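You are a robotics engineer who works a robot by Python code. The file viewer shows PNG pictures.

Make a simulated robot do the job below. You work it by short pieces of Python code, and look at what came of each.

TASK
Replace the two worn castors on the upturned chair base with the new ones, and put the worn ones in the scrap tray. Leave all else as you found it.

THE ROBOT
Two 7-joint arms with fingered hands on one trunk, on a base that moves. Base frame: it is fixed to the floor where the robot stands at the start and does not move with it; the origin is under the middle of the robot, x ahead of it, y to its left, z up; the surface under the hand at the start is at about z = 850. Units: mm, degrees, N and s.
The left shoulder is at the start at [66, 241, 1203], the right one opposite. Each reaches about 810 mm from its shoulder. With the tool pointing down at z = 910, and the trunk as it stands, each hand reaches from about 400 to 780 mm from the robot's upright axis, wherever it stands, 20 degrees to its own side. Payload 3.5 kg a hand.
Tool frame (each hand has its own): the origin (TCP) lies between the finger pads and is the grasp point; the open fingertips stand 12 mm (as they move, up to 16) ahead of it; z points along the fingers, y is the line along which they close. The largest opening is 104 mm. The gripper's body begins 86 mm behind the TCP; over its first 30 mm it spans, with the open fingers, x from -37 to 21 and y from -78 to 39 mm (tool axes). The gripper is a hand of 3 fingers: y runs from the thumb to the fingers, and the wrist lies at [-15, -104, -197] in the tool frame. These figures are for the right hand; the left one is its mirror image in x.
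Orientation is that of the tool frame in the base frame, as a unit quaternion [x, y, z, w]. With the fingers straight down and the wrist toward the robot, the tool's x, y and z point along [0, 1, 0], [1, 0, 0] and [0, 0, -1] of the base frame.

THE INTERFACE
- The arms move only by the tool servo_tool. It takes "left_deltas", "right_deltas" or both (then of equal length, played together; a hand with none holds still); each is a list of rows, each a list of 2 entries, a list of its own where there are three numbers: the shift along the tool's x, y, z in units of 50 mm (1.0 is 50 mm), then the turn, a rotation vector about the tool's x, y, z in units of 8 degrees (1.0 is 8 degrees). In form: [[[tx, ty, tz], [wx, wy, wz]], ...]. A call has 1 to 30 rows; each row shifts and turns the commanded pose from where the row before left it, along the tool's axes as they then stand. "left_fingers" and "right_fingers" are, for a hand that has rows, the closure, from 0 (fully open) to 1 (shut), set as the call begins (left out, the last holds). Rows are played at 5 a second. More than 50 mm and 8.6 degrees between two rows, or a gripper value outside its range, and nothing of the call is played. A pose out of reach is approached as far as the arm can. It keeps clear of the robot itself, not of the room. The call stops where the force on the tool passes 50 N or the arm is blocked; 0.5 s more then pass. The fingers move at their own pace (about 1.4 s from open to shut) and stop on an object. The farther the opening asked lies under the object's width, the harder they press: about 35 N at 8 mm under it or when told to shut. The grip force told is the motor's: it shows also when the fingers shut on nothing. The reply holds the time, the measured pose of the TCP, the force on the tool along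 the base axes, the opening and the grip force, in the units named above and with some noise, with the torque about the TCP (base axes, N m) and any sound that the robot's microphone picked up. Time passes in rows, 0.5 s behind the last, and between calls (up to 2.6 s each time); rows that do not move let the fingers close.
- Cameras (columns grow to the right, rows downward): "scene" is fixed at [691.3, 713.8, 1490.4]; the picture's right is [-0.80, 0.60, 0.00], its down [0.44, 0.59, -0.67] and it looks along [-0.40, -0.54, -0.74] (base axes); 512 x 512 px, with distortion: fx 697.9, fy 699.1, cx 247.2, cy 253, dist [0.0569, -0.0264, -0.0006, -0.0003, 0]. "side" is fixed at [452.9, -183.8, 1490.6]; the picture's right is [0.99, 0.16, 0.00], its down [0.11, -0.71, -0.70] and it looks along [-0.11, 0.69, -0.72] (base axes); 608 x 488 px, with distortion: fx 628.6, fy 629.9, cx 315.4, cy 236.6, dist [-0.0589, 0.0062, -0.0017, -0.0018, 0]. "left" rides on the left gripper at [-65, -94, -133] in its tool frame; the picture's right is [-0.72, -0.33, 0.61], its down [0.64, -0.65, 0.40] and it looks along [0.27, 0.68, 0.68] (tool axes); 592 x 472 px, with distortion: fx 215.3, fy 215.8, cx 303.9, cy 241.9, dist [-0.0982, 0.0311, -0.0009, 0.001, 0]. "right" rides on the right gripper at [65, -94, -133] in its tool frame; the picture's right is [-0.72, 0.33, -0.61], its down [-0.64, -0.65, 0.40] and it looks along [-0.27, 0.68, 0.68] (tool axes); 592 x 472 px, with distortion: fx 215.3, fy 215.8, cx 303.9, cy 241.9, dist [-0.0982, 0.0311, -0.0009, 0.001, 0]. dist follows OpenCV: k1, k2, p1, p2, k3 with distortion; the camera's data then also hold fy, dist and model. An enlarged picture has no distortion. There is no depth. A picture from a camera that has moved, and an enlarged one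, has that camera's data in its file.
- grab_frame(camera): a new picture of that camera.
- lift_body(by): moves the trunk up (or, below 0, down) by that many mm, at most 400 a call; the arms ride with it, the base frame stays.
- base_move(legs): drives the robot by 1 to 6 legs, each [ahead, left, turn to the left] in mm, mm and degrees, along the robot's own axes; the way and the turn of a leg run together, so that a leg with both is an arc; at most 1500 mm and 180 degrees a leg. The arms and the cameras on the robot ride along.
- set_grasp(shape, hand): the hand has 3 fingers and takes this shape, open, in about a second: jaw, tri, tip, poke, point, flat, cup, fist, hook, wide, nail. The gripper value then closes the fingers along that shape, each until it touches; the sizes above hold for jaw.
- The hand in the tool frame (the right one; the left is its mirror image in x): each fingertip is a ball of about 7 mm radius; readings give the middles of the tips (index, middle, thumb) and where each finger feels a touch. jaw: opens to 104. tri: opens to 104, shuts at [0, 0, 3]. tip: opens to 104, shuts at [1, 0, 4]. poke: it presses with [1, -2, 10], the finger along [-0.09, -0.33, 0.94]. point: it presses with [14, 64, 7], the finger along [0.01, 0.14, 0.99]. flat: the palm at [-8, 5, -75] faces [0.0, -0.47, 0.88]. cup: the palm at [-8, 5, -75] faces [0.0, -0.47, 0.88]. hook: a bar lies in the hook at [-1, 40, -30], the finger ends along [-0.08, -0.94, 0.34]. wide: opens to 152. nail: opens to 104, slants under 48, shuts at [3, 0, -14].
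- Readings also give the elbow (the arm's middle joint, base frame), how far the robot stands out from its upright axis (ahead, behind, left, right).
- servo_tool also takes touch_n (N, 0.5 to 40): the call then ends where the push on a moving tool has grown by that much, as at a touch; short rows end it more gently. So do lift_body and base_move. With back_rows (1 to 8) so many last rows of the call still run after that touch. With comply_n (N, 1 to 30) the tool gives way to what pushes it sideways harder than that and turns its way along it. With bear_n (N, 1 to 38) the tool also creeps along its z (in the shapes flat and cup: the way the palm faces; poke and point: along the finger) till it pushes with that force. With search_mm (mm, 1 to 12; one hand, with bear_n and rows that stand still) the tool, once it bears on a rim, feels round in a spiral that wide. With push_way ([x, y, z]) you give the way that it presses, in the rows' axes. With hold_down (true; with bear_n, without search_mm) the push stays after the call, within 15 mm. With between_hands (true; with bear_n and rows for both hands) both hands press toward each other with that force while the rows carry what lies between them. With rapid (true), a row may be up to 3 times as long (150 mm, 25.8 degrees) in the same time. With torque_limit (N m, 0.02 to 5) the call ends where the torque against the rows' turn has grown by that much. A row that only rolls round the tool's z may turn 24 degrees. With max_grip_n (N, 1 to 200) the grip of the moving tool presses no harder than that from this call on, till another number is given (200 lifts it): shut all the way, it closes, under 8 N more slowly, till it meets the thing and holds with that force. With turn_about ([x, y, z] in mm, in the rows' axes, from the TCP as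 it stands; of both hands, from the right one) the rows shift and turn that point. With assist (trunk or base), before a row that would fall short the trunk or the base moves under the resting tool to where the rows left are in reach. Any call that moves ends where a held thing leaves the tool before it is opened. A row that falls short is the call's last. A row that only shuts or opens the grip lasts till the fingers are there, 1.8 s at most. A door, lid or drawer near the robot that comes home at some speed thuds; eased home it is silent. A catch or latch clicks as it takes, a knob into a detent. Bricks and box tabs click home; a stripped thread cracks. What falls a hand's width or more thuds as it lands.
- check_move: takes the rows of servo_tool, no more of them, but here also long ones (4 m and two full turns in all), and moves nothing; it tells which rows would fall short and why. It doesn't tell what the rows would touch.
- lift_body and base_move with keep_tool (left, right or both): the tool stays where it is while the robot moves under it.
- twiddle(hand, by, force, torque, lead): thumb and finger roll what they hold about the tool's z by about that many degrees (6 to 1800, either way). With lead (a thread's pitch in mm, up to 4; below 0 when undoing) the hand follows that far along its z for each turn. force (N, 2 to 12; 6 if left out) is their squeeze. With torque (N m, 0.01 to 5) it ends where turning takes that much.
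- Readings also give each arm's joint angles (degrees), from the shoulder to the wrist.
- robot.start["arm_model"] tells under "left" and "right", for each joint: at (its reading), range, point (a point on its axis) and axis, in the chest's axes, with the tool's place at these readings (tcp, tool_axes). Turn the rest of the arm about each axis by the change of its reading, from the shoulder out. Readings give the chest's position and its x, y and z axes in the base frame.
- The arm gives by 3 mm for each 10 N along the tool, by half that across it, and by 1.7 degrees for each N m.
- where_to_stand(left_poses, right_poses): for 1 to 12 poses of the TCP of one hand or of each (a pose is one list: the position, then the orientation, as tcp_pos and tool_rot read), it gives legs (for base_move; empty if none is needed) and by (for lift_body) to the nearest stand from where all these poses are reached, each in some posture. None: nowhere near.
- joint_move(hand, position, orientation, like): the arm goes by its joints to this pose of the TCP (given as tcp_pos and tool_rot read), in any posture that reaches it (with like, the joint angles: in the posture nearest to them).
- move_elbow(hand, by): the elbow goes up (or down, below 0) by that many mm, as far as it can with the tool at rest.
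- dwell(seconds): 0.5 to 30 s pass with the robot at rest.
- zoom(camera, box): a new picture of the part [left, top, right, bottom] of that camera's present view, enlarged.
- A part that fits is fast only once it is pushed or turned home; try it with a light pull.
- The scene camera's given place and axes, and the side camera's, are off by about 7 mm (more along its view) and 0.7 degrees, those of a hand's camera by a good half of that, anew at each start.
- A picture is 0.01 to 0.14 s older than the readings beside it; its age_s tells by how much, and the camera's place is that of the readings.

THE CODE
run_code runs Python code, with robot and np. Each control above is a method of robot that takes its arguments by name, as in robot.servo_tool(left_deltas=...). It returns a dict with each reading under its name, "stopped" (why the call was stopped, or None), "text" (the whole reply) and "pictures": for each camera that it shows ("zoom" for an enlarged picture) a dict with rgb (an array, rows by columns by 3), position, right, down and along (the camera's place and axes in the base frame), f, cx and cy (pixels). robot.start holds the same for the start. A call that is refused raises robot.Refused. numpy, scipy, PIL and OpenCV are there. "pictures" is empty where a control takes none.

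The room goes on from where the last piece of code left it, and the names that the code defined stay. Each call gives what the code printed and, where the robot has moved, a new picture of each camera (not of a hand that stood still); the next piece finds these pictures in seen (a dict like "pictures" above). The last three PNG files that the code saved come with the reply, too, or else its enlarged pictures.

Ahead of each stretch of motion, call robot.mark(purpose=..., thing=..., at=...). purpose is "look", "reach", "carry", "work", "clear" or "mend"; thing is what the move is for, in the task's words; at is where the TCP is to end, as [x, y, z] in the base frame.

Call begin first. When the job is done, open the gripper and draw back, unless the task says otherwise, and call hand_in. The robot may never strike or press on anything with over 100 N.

Request:
begin()

```text
The code runs in /workdir/runs/start0.
time_s: 0.0
left_tcp_pos: [349.1, 447.7, 1020.7]
left_tool_rot: [0.708, 0.707, 0.0, 0.0]
left_wrist_force: [0.6, 0.4, -0.3]
left_ft_torque: [-0.02, 0.0, 0.03]
left_opening: 103.8
left_finger_force: 0.0
left_shape: jaw
left_fingertips: [[-5.6, 58.2, 3.5], [10.8, 58.8, 4.1], [-0.3, -59.2, 2.1]]
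left_joint angles: [-17.4, 55.5, 51.7, 132.9, 68.9, -90.4, 13.5]
left_elbow: [19.0, 502.6, 1058.5]
right_tcp_pos: [455.2, 64.9, 1028.9]
right_tool_rot: [0.707, 0.707, 0.0, 0.0]
right_wrist_force: [0.8, -0.1, -0.1]
right_ft_torque: [-0.01, -0.02, 0.03]
right_opening: 103.7
right_finger_force: 0.1
right_shape: jaw
right_fingertips: [[6.0, 57.8, 2.8], [-10.8, 59.0, 4.5], [0.8, -59.3, 1.6]]
right_joint angles: [99.3, 3.5, -87.6, 102.8, -124.3, 97.3, -83.7]
right_elbow: [369.0, -231.2, 1214.9]
trunk travel left (down, up): [-300.0, 454.0]
robot x, y, heading: [4.1, -1.0, 0.0]
stands out: [532.0, 240.0, 569.0, 301.0]
chest position: [45.8, 0.5, 1205.6]
chest axes: [[0.9919, 0.0, -0.1273], [0.0, 1.0, 0.0], [0.1273, 0.0, 0.9919]]
at 0 s; pictures: scene, right, left, side
```

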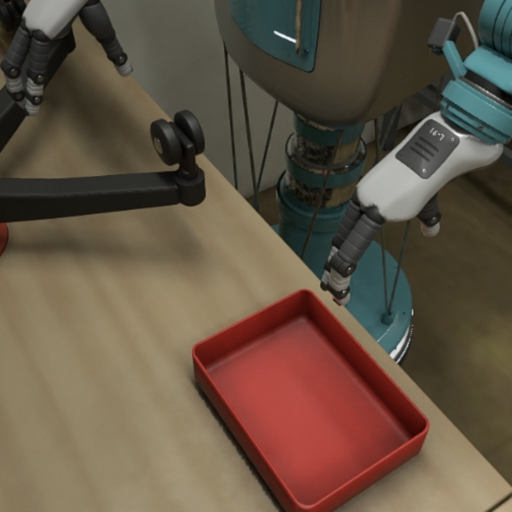

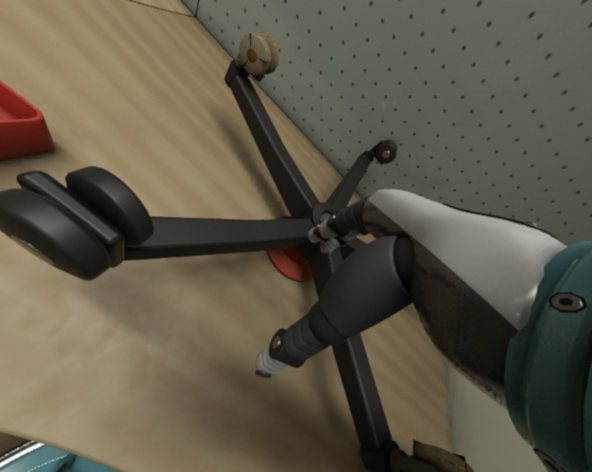

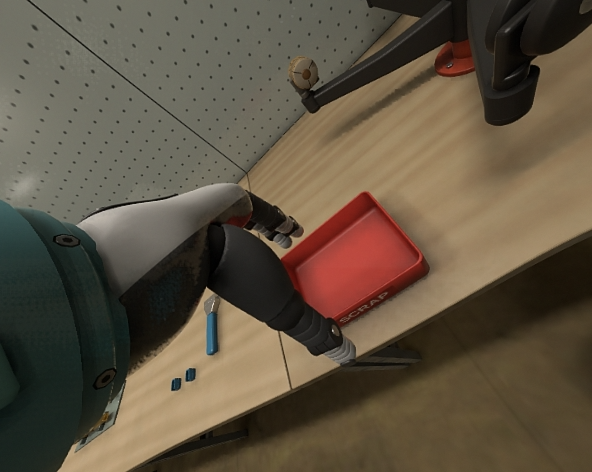

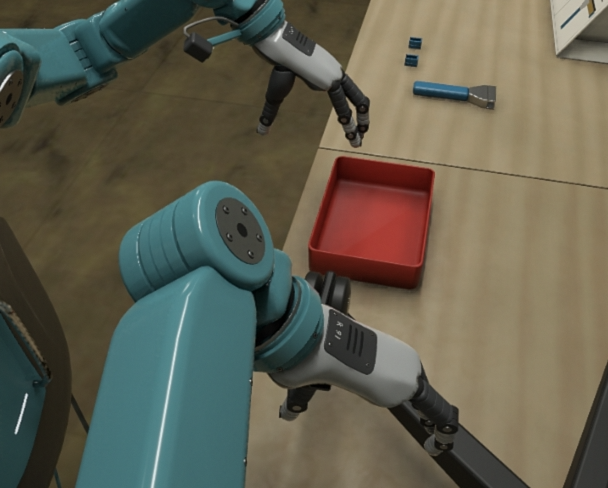

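```python
from PIL import Image
import cv2
print(robot.start.keys())
P=robot.start['pictures']
for k,v in P.items():
    print(k,{a:(b if a!='rgb' else b.shape) for a,b in v.items()})
def save(img,name,s=2):
    im=Image.fromarray(img); im=im.resize((int(im.width*s),int(im.height*s)),Image.LANCZOS); im.save(name)
save(P['right']['rgb'],'r.png');save(P['left']['rgb'],'l.png');save(P['scene']['rgb'],'s.png')
print(robot.start['arm_model'])
print(robot.start['text'])
```

```text
dict_keys(['stopped', 'text', 'time_s', 'left_tcp_pos', 'left_tool_rot', 'left_wrist_force', 'left_ft_torque', 'left_opening', 'left_finger_force', 'left_shape', 'left_fingertips', 'left_joint angles', 'left_elbow', 'right_tcp_pos', 'right_tool_rot', 'right_wrist_force', 'right_ft_torque', 'right_opening', 'right_finger_force', 'right_shape', 'right_fingertips', 'right_joint angles', 'right_elbow', 'trunk travel left (down, up)', 'robot x, y, heading', 'stands out', 'chest position', 'chest axes', 'pictures', 'arm_model'])
scene {'position': array([ 691.3,  713.8, 1490.4]), 'right': array([-0.8022,  0.5971,  0.    ]), 'down': array([ 0.4426,  0.5947, -0.6711]), 'along': array([-0.4007, -0.5384, -0.7413]), 'f': 697.9, 'cx': 247.2, 'cy': 253.0, 'fy': 699.1, 'dist': array([ 0.0569, -0.0264, -0.0006, -0.0003,  0.    ]), 'model': 'radial', 'age_s': 0.03, 'rgb': (512, 512, 3)}
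right {'position': array([ 361.9,  130.2, 1160.3]), 'right': array([ 0.3259, -0.7191,  0.6138]), 'down': array([-0.6518, -0.6411, -0.405 ]), 'along': array([ 0.6848, -0.2681, -0.6777]), 'f': 215.3, 'cx': 303.9, 'cy': 241.9, 'fy': 215.8, 'dist': array([-0.0982,  0.0311, -0.0009,  0.001 ,  0.    ]), 'model': 'radial', 'age_s': 0.02, 'rgb': (472, 592, 3)}
left {'position': array([ 255. ,  382.6, 1153.4]), 'right': array([-0.3264, -0.7191, -0.6134]), 'down': array([-0.6532,  0.6407, -0.4037]), 'along': array([ 0.6833,  0.2689, -0.6788]), 'f': 215.3, 'cx': 303.9, 'cy': 241.9, 'fy': 215.8, 'dist': array([-0.0982,  0.0311, -0.0009,  0.001 ,  0.    ]), 'model': 'radial', 'age_s': 0.047, 'rgb': (472, 592, 3)}
side {'position': array([ 452.9, -183.8, 1490.6]), 'right': array([0.9876, 0.157 , 0.    ]), 'down': array([ 0.1127, -0.7089, -0.6963]), 'along': array([-0.1093,  0.6876, -0.7178]), 'f': 628.6, 'cx': 315.4, 'cy': 236.6, 'fy': 629.9, 'dist': array([-0.0589,  0.0062, -0.0017, -0.0018,  0.    ]), 'model': 'radial', 'age_s': 0.016, 'rgb': (488, 608, 3)}
{'left': {'at': [-17.41, 55.46, 51.74, 132.86, 68.93, -90.43, 13.53], 'range': [[-66.0, 170.0], [-23.0, 147.0], [-147.0, 147.0], [2.0, 144.0], [-164.0, 164.0], [-115.0, 115.0], [-172.0, 172.0]], 'point': [[20.0, 173.5, 0.0], [20.0, 240.5, 0.0], [4.7, 315.0, -49.0], [-8.6, 501.7, -150.8], [64.6, 506.9, -92.7], [195.3, 462.6, 36.9], [233.8, 462.6, -2.5]], 'axis': [[0.0, -1.0, 0.0], [0.9542, 0.0, -0.2992], [0.1697, -0.8237, 0.5411], [0.5966, -0.3512, -0.7217], [-0.6904, 0.234, -0.6846], [-0.1674, -0.9722, -0.1635], [-0.6986, 0.0, 0.7155]], 'slides': [False, False, False, False, False, False, False], 'tcp': [324.0, 447.5, -145.5], 'tool_axes': [[0.0, 1.0, 0.0], [0.9919, 0.0, 0.1274], [0.1274, 0.0, -0.9919]]}, 'right': {'at': [99.28,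 3.47, -87.6, 102.79, -124.29, 97.26, -83.69], 'range': [[-66.0, 170.0], [-23.0, 147.0], [-147.0, 147.0], [2.0, 144.0], [-164.0, 164.0], [-115.0, 115.0], [-172.0, 172.0]], 'point': [[20.0, -173.5, 0.0], [20.0, -240.5, 0.0], [109.1, -246.0, 14.6], [318.6, -230.1, 50.0], [331.7, -137.7, 56.1], [300.2, 49.0, 58.8], [338.7, 49.0, 19.4]], 'axis': [[0.0, -1.0, 0.0], [0.1612, 0.0, -0.9869], [0.9851, -0.0606, 0.1609], [-0.1636, -0.0418, 0.9856], [-0.1664, 0.986, 0.0142], [-0.7112, -0.1101, -0.6943], [0.6986, 0.0, -0.7156]], 'slides': [False, False, False, False, False, False, False], 'tcp': [428.9, 64.1, -123.6], 'tool_axes': [[-0.0001, 1.0, -0.0001], [0.9919, 0.0001, 0.1273], [0.1273, -0.0001, -0.9919]]}}
time_s: 0.0
left_tcp_pos: [349.1, 447.7, 1020.7]
left_tool_rot: [0.708, 0.707, 0.0, 0.0]
left_wrist_force: [0.6, 0.4, -0.3]
left_ft_torque: [-0.02, 0.0, 0.03]
left_opening: 103.8
left_finger_force: 0.0
left_shape: jaw
left_fingertips: [[-5.6, 58.2, 3.5], [10.8, 58.8, 4.1], [-0.3, -59.2, 2.1]]
left_joint angles: [-17.4, 55.5, 51.7, 132.9, 68.9, -90.4, 13.5]
left_elbow: [19.0, 502.6, 1058.5]
right_tcp_pos: [455.2, 64.9, 1028.9]
right_tool_rot: [0.707, 0.707, 0.0, 0.0]
right_wrist_force: [0.8, -0.1, -0.1]
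right_ft_torque: [-0.01, -0.02, 0.03]
right_opening: 103.7
right_finger_force: 0.1
right_shape: jaw
right_fingertips: [[6.0, 57.8, 2.8], [-10.8, 59.0, 4.5], [0.8, -59.3, 1.6]]
right_joint angles: [99.3, 3.5, -87.6, 102.8, -124.3, 97.3, -83.7]
right_elbow: [369.0, -231.2, 1214.9]
trunk travel left (down, up): [-300.0, 454.0]
robot x, y, heading: [4.1, -1.0, 0.0]
stands out: [532.0, 240.0, 569.0, 301.0]
chest position: [45.8, 0.5, 1205.6]
chest axes: [[0.9919, 0.0, -0.1273], [0.0, 1.0, 0.0], [0.1273, 0.0, 0.9919]]
at 0 s; pictures: r.png, l.png, s.png
```

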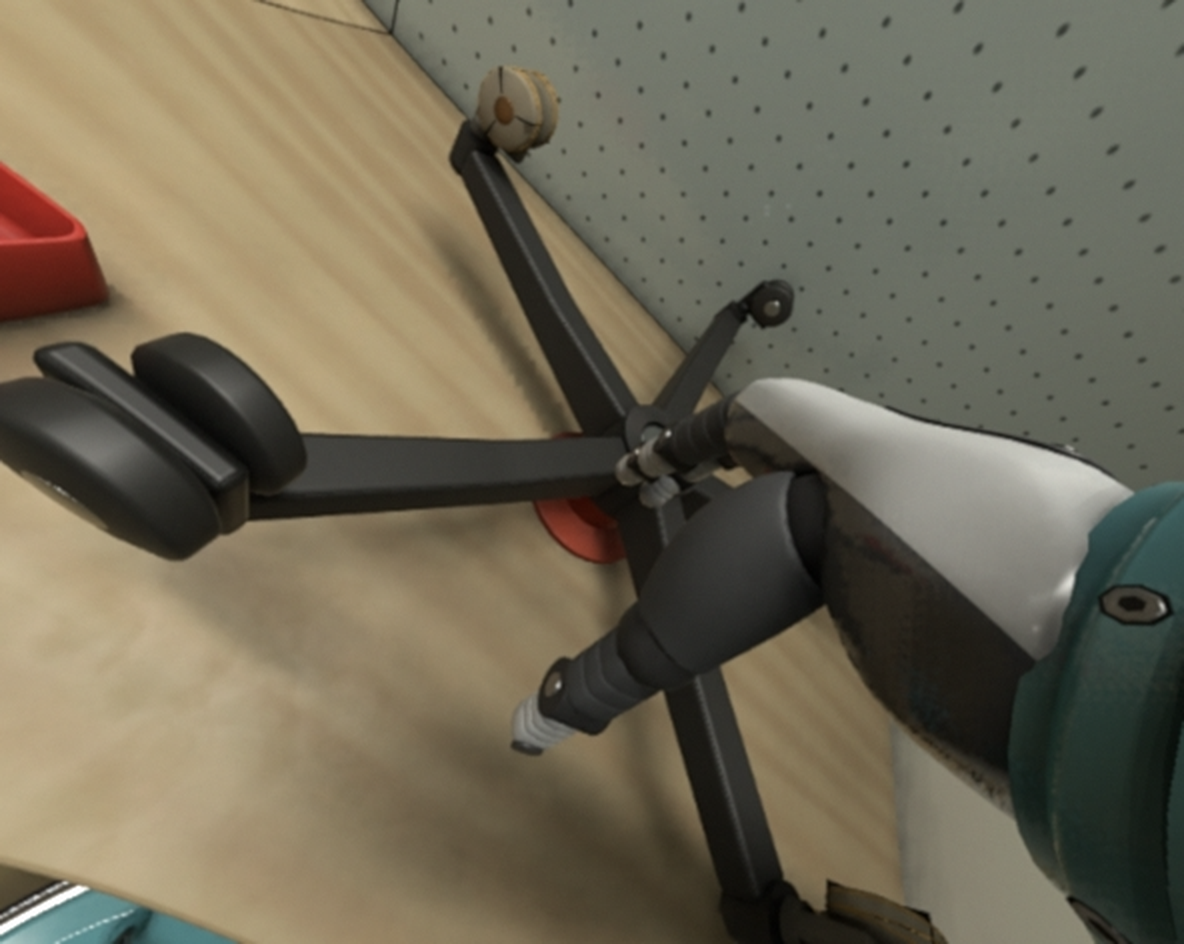

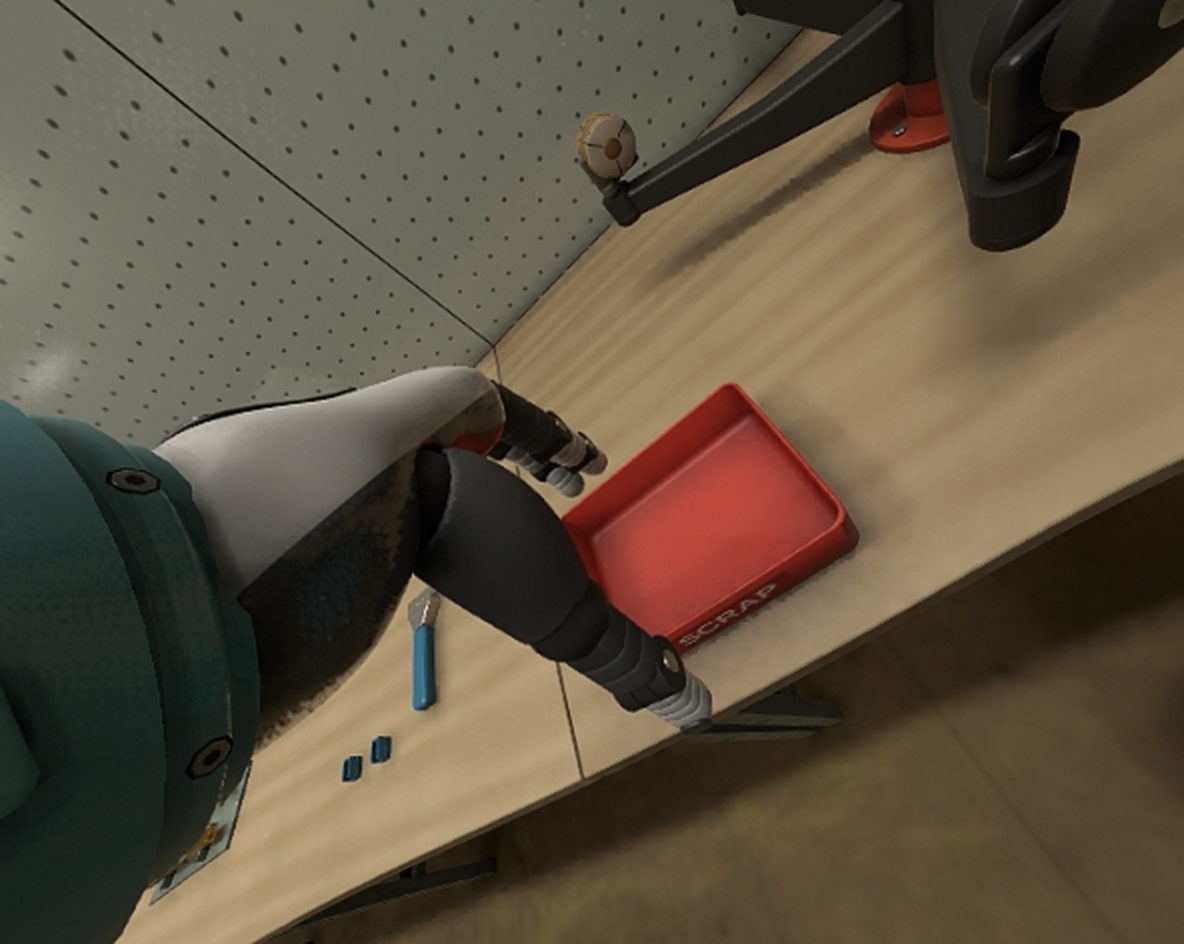

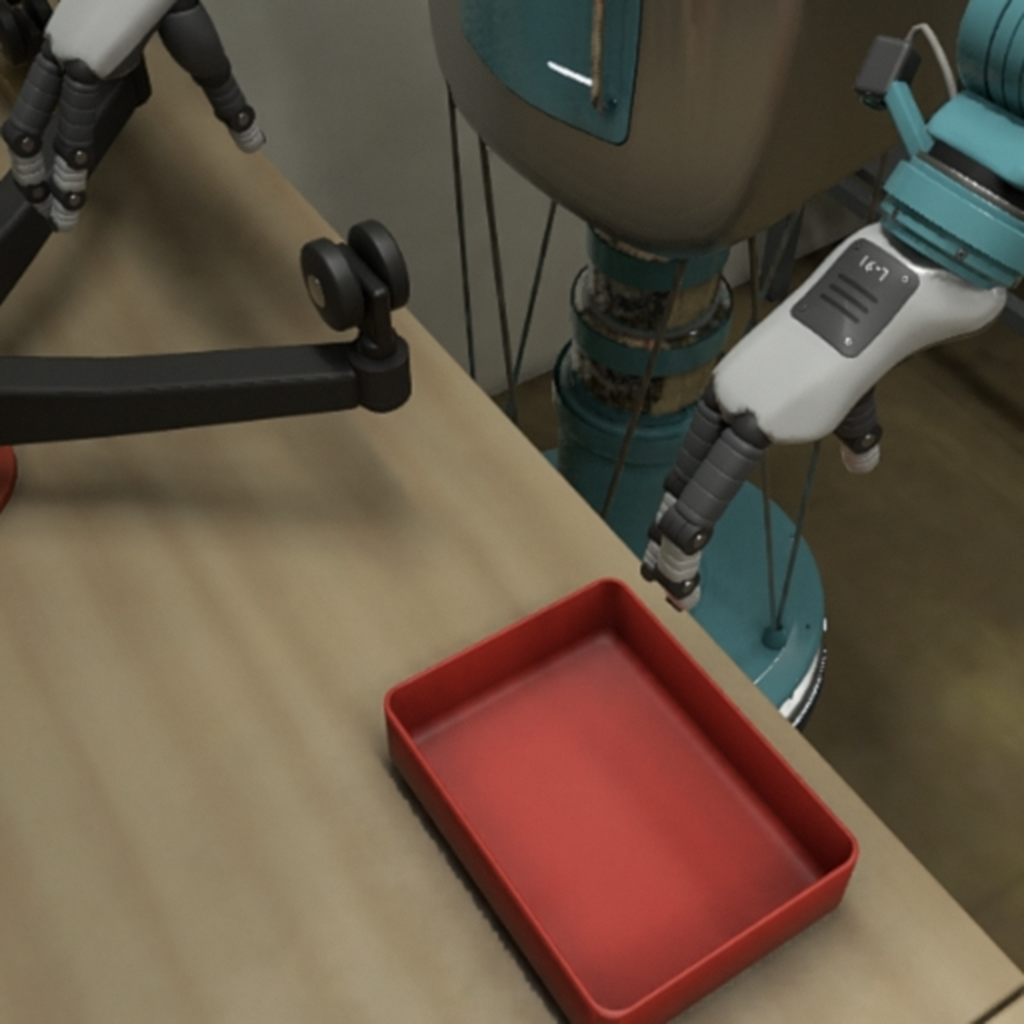

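```python
r=robot.zoom(camera='side',box=[400,0,608,160]); 
Image.fromarray(r['pictures']['zoom']['rgb']).save('z1.png')
print({a:(b if a!='rgb' else b.shape) for a,b in r['pictures']['zoom'].items()})
r=robot.zoom(camera='scene',box=[0,0,130,130]); 
Image.fromarray(r['pictures']['zoom']['rgb']).save('z2.png')
r=robot.zoom(camera='left',box=[40,340,200,472]); 
Image.fromarray(r['pictures']['zoom']['rgb']).save('z3.png')
```

```text
{'position': array([ 452.9, -183.8, 1490.6]), 'right': array([0.9876, 0.157 , 0.    ]), 'down': array([ 0.1127, -0.7089, -0.6963]), 'along': array([-0.1093,  0.6876, -0.7178]), 'f': 1780.5, 'cx': -240.3, 'cy': 692.7, 'age_s': 0.016, 'rgb': (486, 608, 3)}
at 0 s; pictures: z1.png, z2.png, z3.png
```

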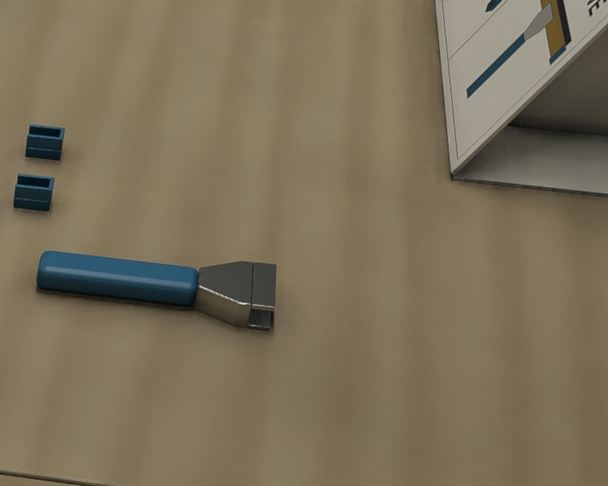

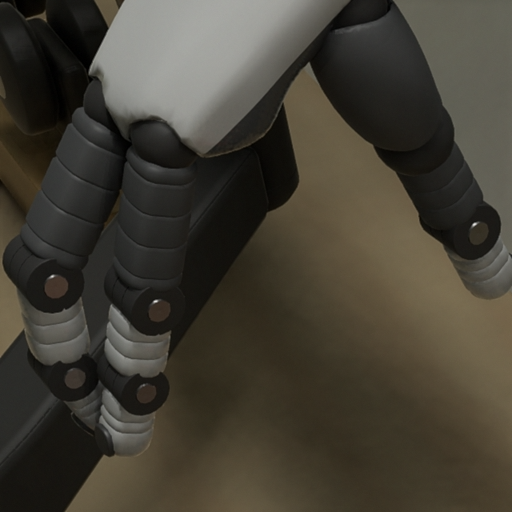

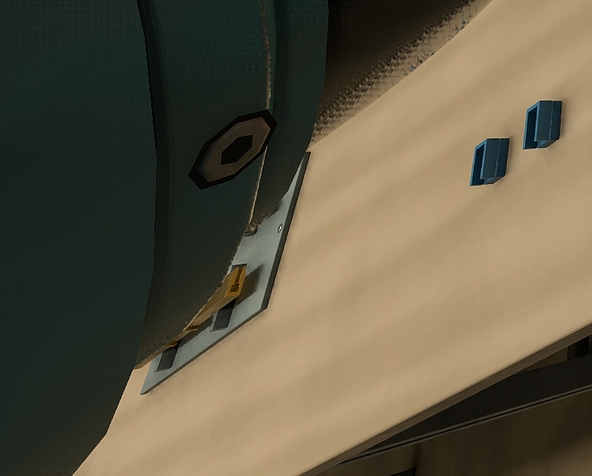

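```python
from scipy.spatial.transform import Rotation as Rot
def ray(c,u,v):
    if 'dist' in c:
        K=np.array([[c['f'],0,c['cx']],[0,c.get('fy',c['f']),c['cy']],[0,0,1.]])
        x,y=cv2.undistortPointsIter(np.array([[[u,v]]],float),K,np.array(c['dist'],float),None,None,(3,100,1e-9))[0,0]
    else:
        x,y=(u-c['cx'])/c['f'],(v-c['cy'])/c['f']
    d=x*np.array(c['right'])+y*np.array(c['down'])+np.array(c['along'])
    return np.array(c['position'],float),d/np.linalg.norm(d)
def proj(c,p):
    q=np.atleast_2d(np.array(p,float))-c['position']
    X=q@c['right'];Y=q@c['down'];Z=q@c['along']
    x=X/Z;y=Y/Z
    if 'dist' in c:
        k1,k2,p1,p2,k3=c['dist'];r2=x*x+y*y
        s=1+k1*r2+k2*r2**2+k3*r2**3
        x,y=x*s+2*p1*x*y+p2*(r2+2*x*x),y*s+p1*(r2+2*y*y)+2*p2*x*y
    o=np.stack([x*c['f']+c['cx'],y*c.get('fy',c['f'])+c['cy']],1)
    return o[0] if np.ndim(p)==1 else o
def onz(c,u,v,z):
    o,d=ray(c,u,v);return o+d*(z-o[2])/d[2]
def tri(*obs):
    A=np.zeros((3,3));b=np.zeros(3);R=[]
    for c,u,v in obs:
        o,d=ray(c,u,v);M=np.eye(3)-np.outer(d,d);A+=M;b+=M@o;R.append((o,M))
    p=np.linalg.solve(A,b)
    return p.round(1),[round(float(np.linalg.norm(M@(p-o))),1) for o,M in R]
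np.set_printoptions(suppress=True,precision=2)
S,Rr,L,Sd=P['scene'],P['right'],P['left'],P['side']
print('worn A hubcap',tri((Rr,252,56),(L,306.5,74)))
print('worn A socket',tri((Rr,234,75),(L,311,103)))
print('near socket bottom',tri((S,192,200),(L,505,118)))
print('near castor hubcap',tri((S,158,145),(Rr,38,250)))
print('tray corners',tri((S,305,290),(L,421,256),(Sd,310,249)),tri((S,194,350),(L,365,192),(Sd,424,266)),tri((S,428,425),(Sd,337,157)))
print('red stand', onz(Rr,290,258,850), onz(L,458,60,850), onz(S,0,240,850))
for z in (950,980,1000):
    print(z,'hub',onz(Rr,323,214,z),'far black',onz(Rr,385,152,z),'B',onz(Rr,378,456,z),'new',onz(S,12,15,z))
print('edge',onz(S,130,75,850),onz(S,511,488,850),onz(L,591,232,850),onz(L,292,389,850))
print('wall',onz(Rr,196,18,850),onz(L,247,173,850),onz(Rr,445,360,850),onz(Rr,452,450,850))
for i,(cam,box) in enumerate([('right',[340,380,500,472]),('right',[205,15,305,105]),('scene',[130,95,230,215])]):
    r=robot.zoom(camera=cam,box=box); Image.fromarray(r['pictures']['zoom']['rgb']).save(f'z{i}.png')
```

```text
worn A hubcap (array([ 720.8,  281.6, 1019.1]), [2.1, 2.1])
worn A socket (array([739.9, 303. , 967.5]), [2.1, 2.1])
near socket bottom (array([401.2, 219.4, 950.9]), [1.2, 1.2])
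near castor hubcap (array([ 399.1,  188.6, 1010.3]), [17.3, 17.3])
tray corners (array([359.4, 362.7, 901.1]), [6.2, 5.3, 3.5]) (array([500.5, 355.4, 899.9]), [7.1, 2.3, 5.7]) (array([366.3, 556.5, 896.2]), [2.2, 2.2])
red stand [617.17  18.34 850.  ] [651.17  47.28 850.  ] [580.02  46.68 850.  ]
950 hub [656.03  38.46 950.  ] far black [1221.39  -84.24  950.  ] B [ 386.83 -160.62  950.  ] new [ 395.29 -268.38  950.  ]
980 hub [614.07  51.54 980.  ] far black [1098.78  -53.65  980.  ] B [ 383.27 -119.13  980.  ] new [ 411.72 -213.86  980.  ]
1000 hub [ 586.1    60.27 1000.  ] far black [1017.04  -33.26 1000.  ] B [ 380.9   -91.47 1000.  ] new [ 422.68 -177.51 1000.  ]
edge [ 266.76 -170.15  850.  ] [323.85 635.64 850.  ] [303.97 226.83 850.  ] [332.08 632.82 850.  ]
wall [1051.46  599.32  850.  ] [1033.9   584.16  850.  ] [ 701.1 -598.2  850. ] [ 479.61 -579.06  850.  ]
at 0 s; pictures: z0.png, z1.png, z2.png
```

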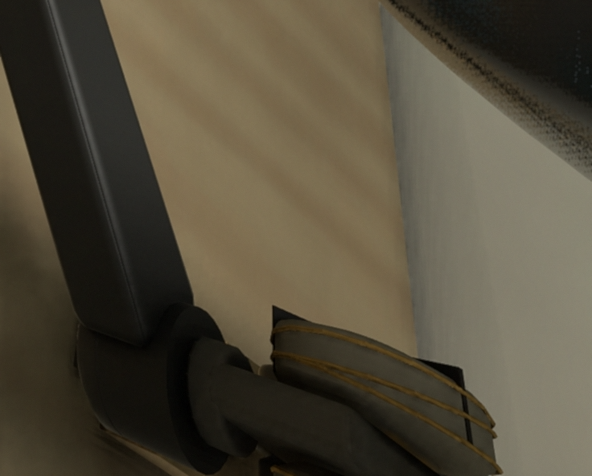

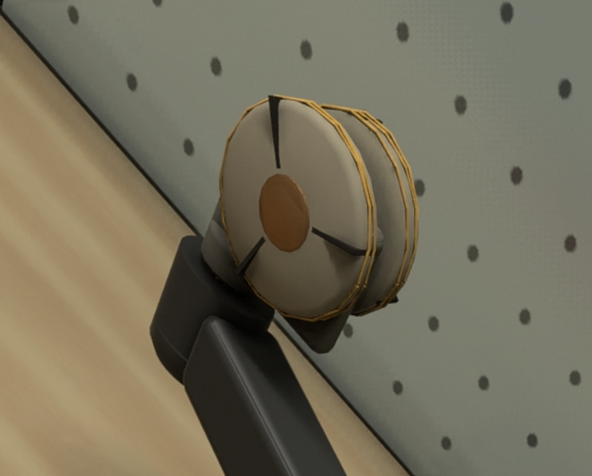

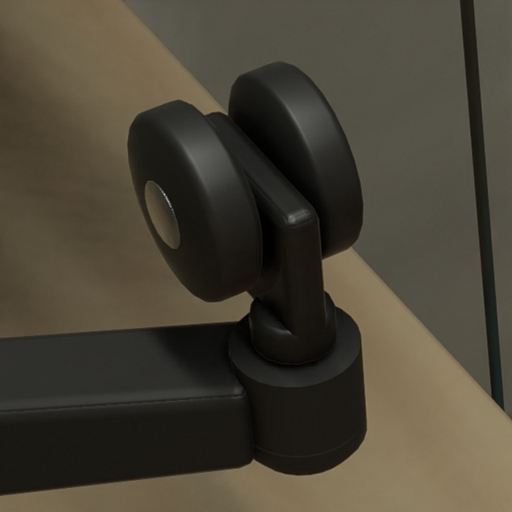

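```python
from scipy.interpolate import CubicSpline, PchipInterpolator
from scipy.spatial.transform import Slerp
st=dict(robot.start)
R0=Rot.from_matrix(np.array([[0,1,0],[1,0,0],[0,0,-1.]]).T)
def ori(yaw=0,pitch=0,roll=0):
    # yaw about base z; pitch: about the tool's x (+ = fingers point forward); roll about tool's y
    return Rot.from_euler('z',yaw,degrees=True)*R0*Rot.from_euler('x',-pitch,degrees=True)*Rot.from_euler('y',roll,degrees=True)
def pose(h): return np.array(st[h+'_tcp_pos'],float),Rot.from_quat(st[h+'_tool_rot'])
def curve(p0,r0,wps,blend=40):
    # polyline with rounded corners -> dense samples
    pts=[np.array(p0,float)]+[np.array(w[0],float) for w in wps]
    rs=[r0]+[w[1] for w in wps]
    seg=[max(np.linalg.norm(pts[i+1]-pts[i]),(rs[i].inv()*rs[i+1]).magnitude()*57.3*5.5,1e-3) for i in range(len(pts)-1)]
    s=np.r_[0,np.cumsum(seg)]
    def lin(x): return np.array([np.interp(x,s,[p[k] for p in pts]) for k in range(3)])
    sl=Slerp(s,Rot.concatenate(rs))
    def f(x):
        x=min(max(x,0),s[-1]); p=lin(x)
        for i in range(1,len(pts)-1):
            b=min(blend,seg[i-1]*0.5,seg[i]*0.5)
            if abs(x-s[i])<b:
                t=(x-s[i]+b)/(2*b); p=(1-t)**2*lin(s[i]-b)+2*t*(1-t)*pts[i]+t*t*lin(s[i]+b)
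        return p,sl(x)
    return f,s[-1]
def rows_for(h,wps,v=38,n=None,blend=40,start=None,ramp=2.5):
    p,r=start if start is not None else pose(h)
    f,Lg=curve(p,r,wps,blend)
    if n is None: n=max(2,int(np.ceil(Lg/v+ramp-1)))
    w=np.minimum(1,np.minimum(np.arange(n)+1,n-np.arange(n))/ramp)
    ss=np.cumsum(w)/w.sum()*Lg
    rows=[]
    for x in ss:
        q,rq=f(x)
        rows.append([list(map(float,r.inv().apply(q-p)/50)),list(map(float,np.degrees((r.inv()*rq).as_rotvec())/8))])
        p,r=q,rq
    return rows
Z=[[0.,0.,0.],[0.,0.,0.]]
def show(r,hs=('left','right')):
    print('t',r.get('time_s'),'stopped:',r['stopped'])
    for h in hs:
        if h+'_tcp_pos' in r:
            e=(Rot.from_quat(r[h+'_tool_rot'])*R0.inv()).as_rotvec(degrees=True)
            print(h,r[h+'_tcp_pos'],'rot',e.round(1),'F',r[h+'_wrist_force'],'T',r[h+'_ft_torque'],'open',r[h+'_opening'],'grip',r[h+'_finger_force'],'elbow',r.get(h+'_elbow'),'q',r.get(h+'_joint angles'))
    for line in r['text'].split('\n'):
        if not any(line.startswith(k) for k in ('time_s','left_tcp','left_tool','left_wrist','left_ft','left_opening','left_finger_f','left_joint','left_elbow','right_tcp','right_tool','right_wrist','right_ft','right_opening','right_finger_f','right_joint','right_elbow','left_shape','right_shape','chest axes','stands out','trunk travel')): print('  ',line)
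def upd(r):
    for k,v in r.items():
        if k not in('pictures','text','stopped'): st[k]=v
    return r
def servo(**kw):
    r=upd(robot.servo_tool(**kw)); show(r); return r
def both(lw,rw,v=38,**kw):
    n=max(len(rows_for('left',lw,v)),len(rows_for('right',rw,v)))
    return dict(left_deltas=rows_for('left',lw,n=n,**kw),right_deltas=rows_for('right',rw,n=n,**kw))
def chk(h,wps):
    p,r=pose(h);rows=[]
    for q,rq in wps:
        q=np.array(q,float)
        rows.append([list(map(float,r.inv().apply(q-p)/50)),list(map(float,np.degrees((r.inv()*rq).as_rotvec())/8))]);p,r=q,rq
    t=robot.check_move(**{h+'_deltas':rows})['text'];print(h,t);return t
o=ori()
chk('left',[([400,430,1120],o),([742,283,1120],o),([742,283,1015],o),([742,283,1110],o),([440,460,1050],o),([440,460,920],o)])
chk('left',[([400,430,1120],o),([385,-140,1120],o),([385,-140,1015],o),([385,-140,1110],o)])
chk('right',[([455,65,1120],o),([385,-140,1120],o),([400,-300,1100],o),([400,-300,920],o)])
chk('right',[([455,65,1120],o),([440,400,1120],o),([440,400,920],o)])
print(ori(pitch=20).apply([0,0,1]))
```

```text
left left hand would fall short: row 2, 3, 4 (row 2: joint 1, 2 at its end (1 is at the shoulder); short by 48.0 mm and 0.0 degrees; another posture of the arm reaches the last pose; with assist the robot looks for a place from which the rows are in reach)
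left fingertips at the last pose, as now bent (base frame): [[498.0, 454.0, 917.0], [499.0, 471.0, 916.0], [381.0, 460.0, 918.0]]
left left hand would fall short: row 2, 3, 4 (row 2: the arm would meet the other arm; short by 252.0 mm and 0.0 degrees; the last pose is in reach with the trunk moved by 100.0 mm; with assist the robot looks for a place from which the rows are in reach)
left fingertips at the last pose, as now bent (base frame): [[443.0, -146.0, 1107.0], [444.0, -129.0, 1106.0], [326.0, -140.0, 1108.0]]
right every row is in reach
right fingertips at the last pose, as now bent (base frame): [[458.0, -295.0, 917.0], [459.0, -312.0, 916.0], [341.0, -301.0, 918.0]]
right right hand would fall short: row 2, 3 (row 2: joint 2 at its end (1 is at the shoulder); short by 199.0 mm and 0.0 degrees; no clear posture reaches the last pose from here; it does with the base 0.0 mm ahead and 200.0 to the left; with assist the robot looks for a place from which the rows are in reach)
right fingertips at the last pose, as now bent (base frame): [[498.0, 405.0, 917.0], [499.0, 388.0, 916.0], [381.0, 399.0, 918.0]]
[ 0.34  0.   -0.94]
at 0 s; pictures: scene, side
```

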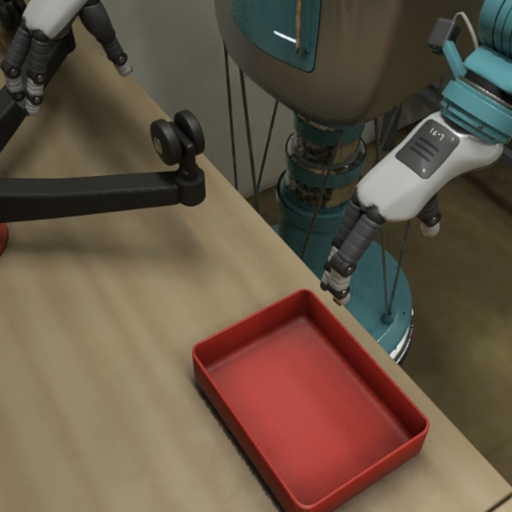

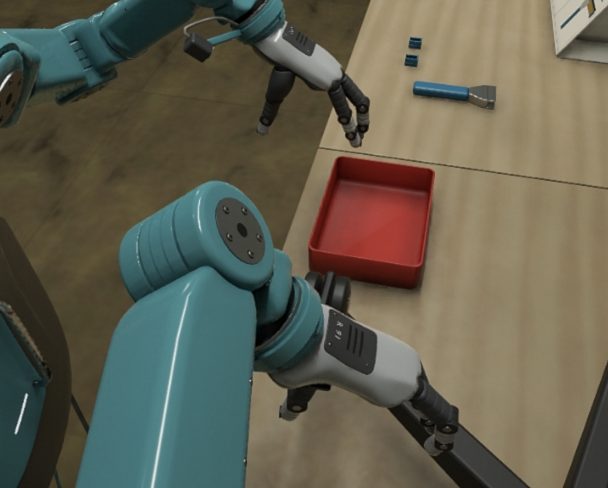

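```python
def P7(p,r=None): return [*map(float,p),*map(float,(r or ori()).as_quat())]
def wts(**k):
    r=robot.where_to_stand(**k);print({a:b for a,b in r.items() if a not in('pictures',)})
A=[742,283];B=[385,-140];T=[440,460];N=[400,-300]
wts(left_poses=[P7(A+[1015]),P7(A+[1100]),P7(T+[900])])
wts(left_poses=[P7(A+[1015]),P7(A+[1100]),P7(T+[900])],right_poses=[P7(A+[1015]),P7(A+[1100])])
wts(left_poses=[P7(B+[1015]),P7(B+[1100]),P7(T+[900])],right_poses=[P7(B+[1015]),P7(B+[1100]),P7(N+[920])])
wts(left_poses=[P7(A+[1015]),P7(A+[1100]),P7(T+[900]),P7(B+[1015]),P7(B+[1100])],right_poses=[P7(B+[1015]),P7(B+[1100]),P7(N+[920])])
wts(left_poses=[P7(A+[1015]),P7(A+[1100]),P7(T+[900])],right_poses=[P7(B+[1015]),P7(B+[1100]),P7(N+[920])])
print('chest plate',tri((S,312,70),(Sd,47,378)))
img=S['rgb'].copy()
for z in range(0,1100,100):
    for x in (0,100,200):
        u,v=proj(S,[x,0,z]); cv2.circle(img,(int(u),int(v)),2,(255,255,0) if x==0 else (0,255,0),-1)
        if x==200: cv2.putText(img,str(z),(int(u)-22,int(v)),0,0.3,(255,255,255))
save(img,'s.png')
```

```text
{'stopped': None, 'text': 'legs: [[150.0, 0.0, 0.0]]\nby: 0.0', 'legs': [[150.0, 0.0, 0.0]], 'by': 0.0}
{'stopped': None, 'text': 'legs: [[150.0, 75.0, 0.0], [0.0, 0.0, 15.0]]\nby: 0.0', 'legs': [[150.0, 75.0, 0.0], [0.0, 0.0, 15.0]], 'by': 0.0}
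{'stopped': None, 'text': 'legs: []\nby: 100.0', 'legs': [], 'by': 100.0}
{'stopped': None, 'text': 'legs: [[75.0, 0.0, 0.0], [0.0, 0.0, -30.0]]\nby: 200.0', 'legs': [[75.0, 0.0, 0.0], [0.0, 0.0, -30.0]], 'by': 200.0}
{'stopped': None, 'text': 'legs: [[75.0, -75.0, 0.0], [0.0, 0.0, -15.0]]\nby: 0.0', 'legs': [[75.0, -75.0, 0.0], [0.0, 0.0, -15.0]], 'by': 0.0}
chest plate (array([130.9, 103. , 946.5]), [4.6, 4.6])
at 0 s; pictures: scene, side, s.png
```

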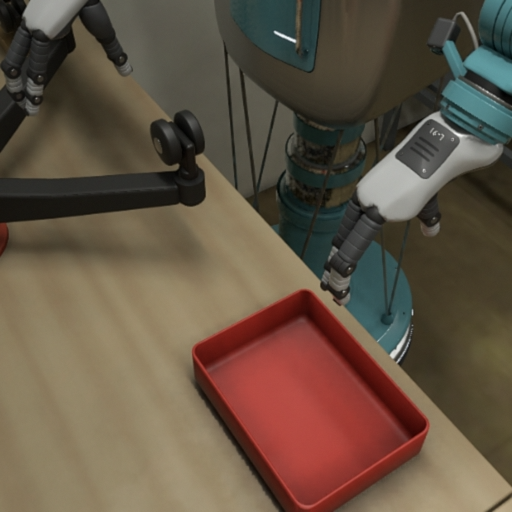

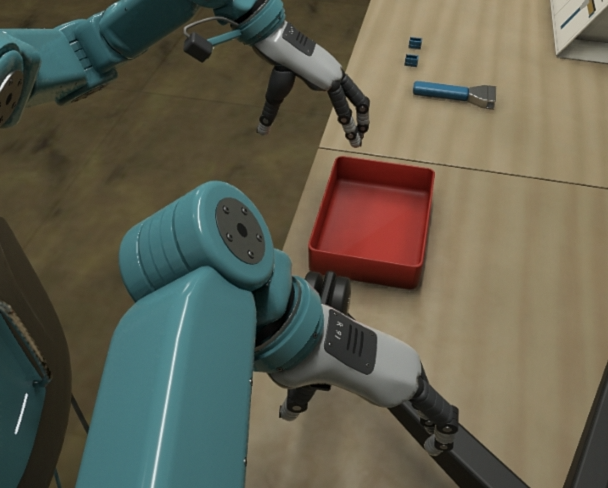

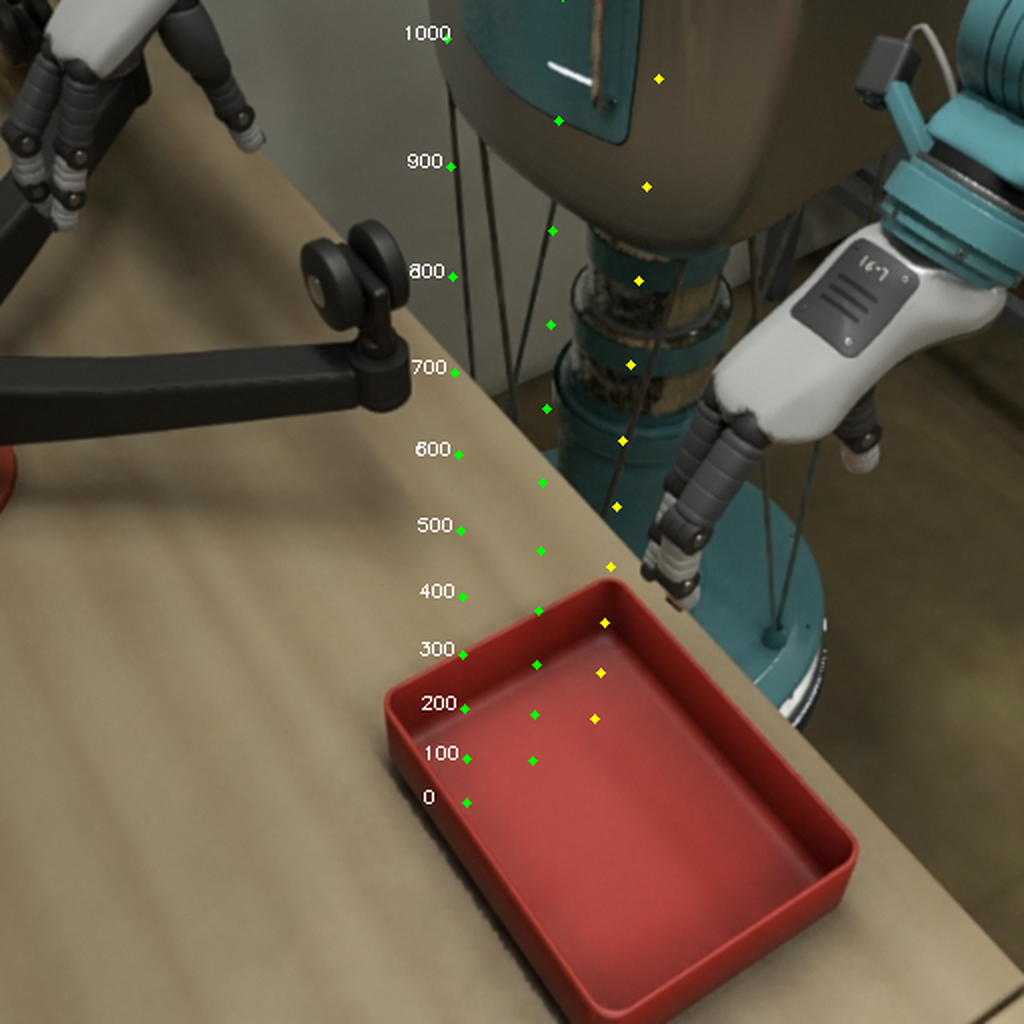

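```python
robot.mark(purpose='reach',thing='new castors',at=[400,-150,1130])
r=upd(robot.lift_body(by=100));show(r);print(r['chest axes'])
chk('right',[([400,-150,1130],o),([400,-300,1100],o),([400,-300,920],o)])
```

```text
t 1.8 stopped: None
left [349.3, 447.6, 1119.8] rot [-0.1  0.1 -0.1] F [0.2, -0.9, 0.2] T [0.02, 0.01, -0.02] open 103.8 grip 0.0 elbow [25.4, 497.2, 1146.3] q [-10.3, 54.9, 42.4, 129.4, 65.0, -93.3, 12.7]
right [455.5, 64.5, 1127.9] rot [0.1 0.1 0. ] F [-0.8, 0.0, 0.5] T [0.04, 0.01, 0.01] open 103.7 grip 0.0 elbow [339.3, -231.1, 1357.5] q [104.4, 3.2, -97.1, 98.1, -117.1, 85.9, -82.4]
   left_fingertips: [[-5.6, 58.2, 3.5], [10.8, 58.8, 4.1], [-0.3, -59.2, 2.1]]
   right_fingertips: [[6.0, 57.8, 2.8], [-10.8, 59.0, 4.5], [0.8, -59.3, 1.6]]
   robot x, y, heading: [4.1, -1.0, 0.0]
   chest position: [22.7, -0.2, 1306.4]
[[0.9981, 0.0, -0.0619], [0.0, 1.0, -0.0001], [0.0619, 0.0001, 0.9981]]
right every row is in reach
right fingertips at the last pose, as now bent (base frame): [[458.0, -295.0, 918.0], [459.0, -312.0, 917.0], [341.0, -301.0, 919.0]]
at 2 s; pictures: scene, right, left, side
```

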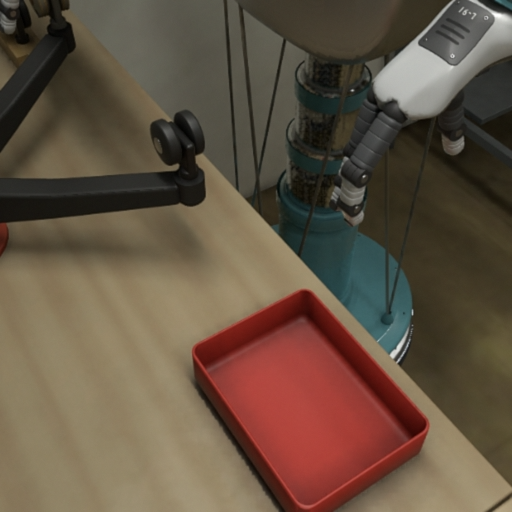

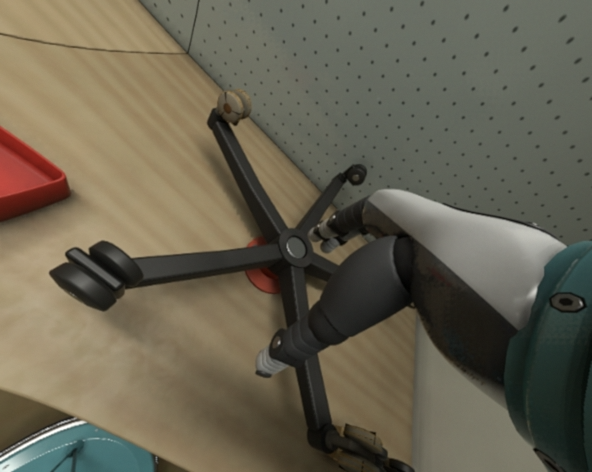

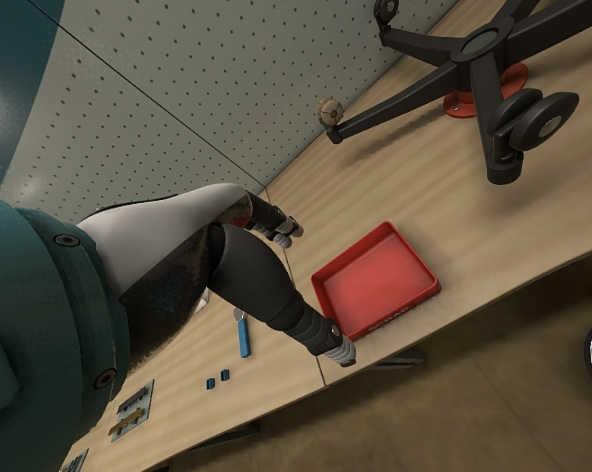

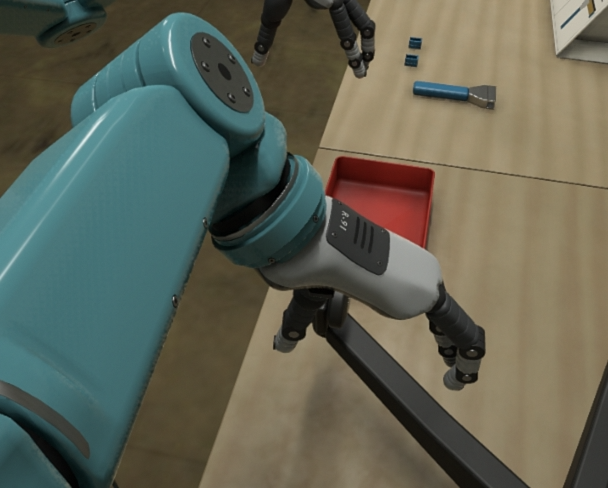

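```python
V1=dict(seen)
ZS={}
def zm(name,cam,box):
    r=robot.zoom(camera=cam,box=[int(b) for b in box]); c=r['pictures']['zoom']; ZS[name]=c
    Image.fromarray(c['rgb']).save(name+'.png'); return c
zm('s1','scene',[0,0,90,90]); zm('r1','right',[295,385,425,472]); zm('l1','left',[295,85,365,150])
```

```text
at 2 s; pictures: s1.png, r1.png, l1.png
```

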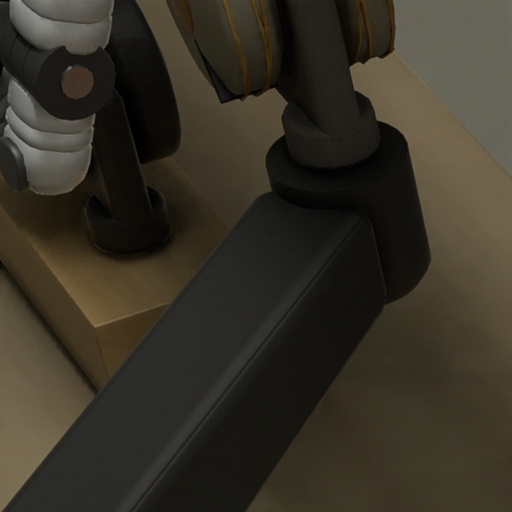

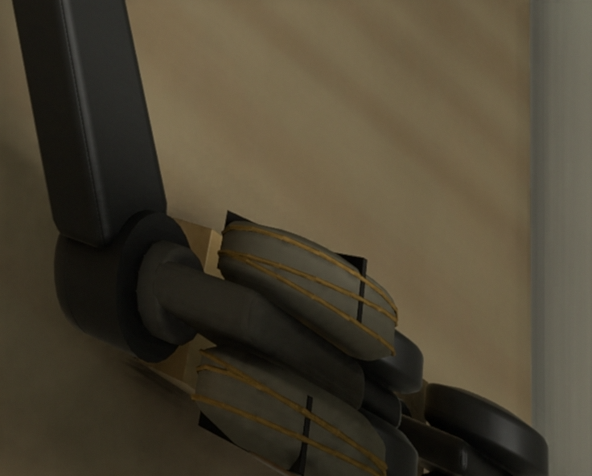

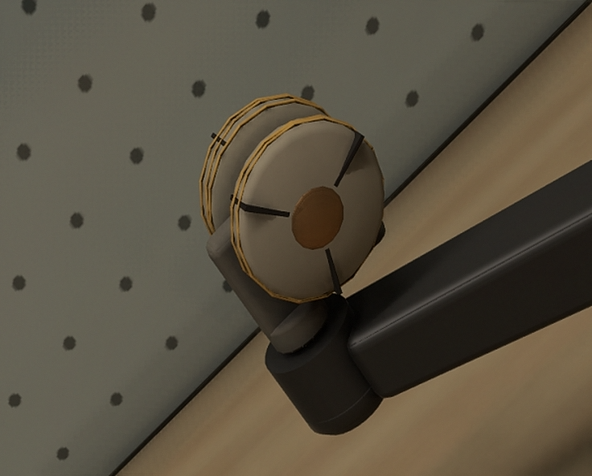

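```python
print('B socket top',tri((ZS['s1'],336,163),(ZS['r1'],160,287)))
print('B fork corner', onz(ZS['r1'],250,322,1025))
print('block corner',onz(ZS['s1'],108,388,850),onz(ZS['s1'],96,326,880),onz(ZS['s1'],96,326,885),onz(ZS['s1'],96,326,890))
print('block corner top',tri((ZS['s1'],96,326),(ZS['r1'],214,231)))
for z in(880,890):print('new1 collar',onz(ZS['s1'],128,228,z))
print('hub',tri((V1['right'],296,247),(V1['left'],481,41)))
print('A cap',tri((V1['right'],228,108.5),(ZS['l1'],318,217),(Rr,252,56),(L,306.5,74)))
print('A socket top',tri((ZS['l1'],305,333),(V1['right'],219,116)))
def camat(h,p,r):
    sx=1 if h=='right' else -1
    c=dict(P[h]); p0=np.array(robot.start[h+'_tcp_pos']); r0=Rot.from_quat(robot.start[h+'_tool_rot'])
    c['position']=np.array(p)+r.apply(r0.inv().apply(P[h]['position']-p0))
    for k in('right','down','along'): c[k]=r.apply(r0.inv().apply(P[h][k]))
    return c
for p in ([400,-200,1120],[380,-250,1100],[380,-300,1080],[380,-350,1080]):
    c=camat('right',p,o);print(p,proj(c,[[380,-140,1015],[370,-280,925],[365,-360,925]]).round())
```

```text
B socket top (array([ 382.1, -134.3,  990.1]), [5.0, 5.0])
B fork corner [ 384.84 -140.57 1025.  ]
block corner [ 400.65 -290.57  850.  ] [ 404.2 -273.5  880. ] [ 406.55 -265.41  885.  ] [ 408.9  -257.32  890.  ]
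block corner top (array([ 415. , -247.4,  901.1]), [4.9, 4.9])
new1 collar [ 375.94 -314.63  880.  ]
new1 collar [ 381.11 -297.78  890.  ]
hub (array([636.5,  19.9, 958.2]), [3.3, 3.3])
A cap (array([ 724.1,  281.8, 1019. ]), [3.8, 1.8, 1.6, 3.2])
A socket top (array([746.4, 300.2, 981. ]), [0.8, 0.8])
[400, -200, 1120] [[189. 292.]
 [253. 368.]
 [292. 395.]]
[380, -250, 1100] [[164. 240.]
 [237. 336.]
 [279. 367.]]
[380, -300, 1080] [[118. 192.]
 [212. 314.]
 [259. 350.]]
[380, -350, 1080] [[ 61. 148.]
 [178. 291.]
 [229. 330.]]
at 2 s; pictures: none, as the robot has not moved
```

```python
d=both([([400,150,1125],o),([385,-90,1115],o)],[([420,-150,1130],o),([385,-370,1090],o)])
print(len(d['left_deltas']))
print(robot.check_move(**d)['text'])
d2=both([([400,150,1125],o),([385,-152,1115],o)],[([420,-150,1130],o),([385,-390,1090],o)])
e=rows_for('left',[([385,-152,1012],o)],start=(np.array([385,-152,1115.]),o))
d2['left_deltas']+=e; d2['right_deltas']+=[Z]*len(e)
print(robot.check_move(**d2)['text'])
```

```text
16
every row is in reach
left fingertips at the last pose, as now bent (base frame): [[444.0, -96.0, 1112.0], [445.0, -79.0, 1111.0], [327.0, -90.0, 1113.0]]
right fingertips at the last pose, as now bent (base frame): [[443.0, -365.0, 1089.0], [444.0, -382.0, 1088.0], [326.0, -371.0, 1089.0]]
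every row is in reach
left fingertips at the last pose, as now bent (base frame): [[443.0, -158.0, 1009.0], [444.0, -141.0, 1008.0], [326.0, -152.0, 1010.0]]
right fingertips at the last pose, as now bent (base frame): [[443.0, -385.0, 1088.0], [444.0, -402.0, 1088.0], [326.0, -391.0, 1089.0]]
at 2 s; pictures: scene, side
```

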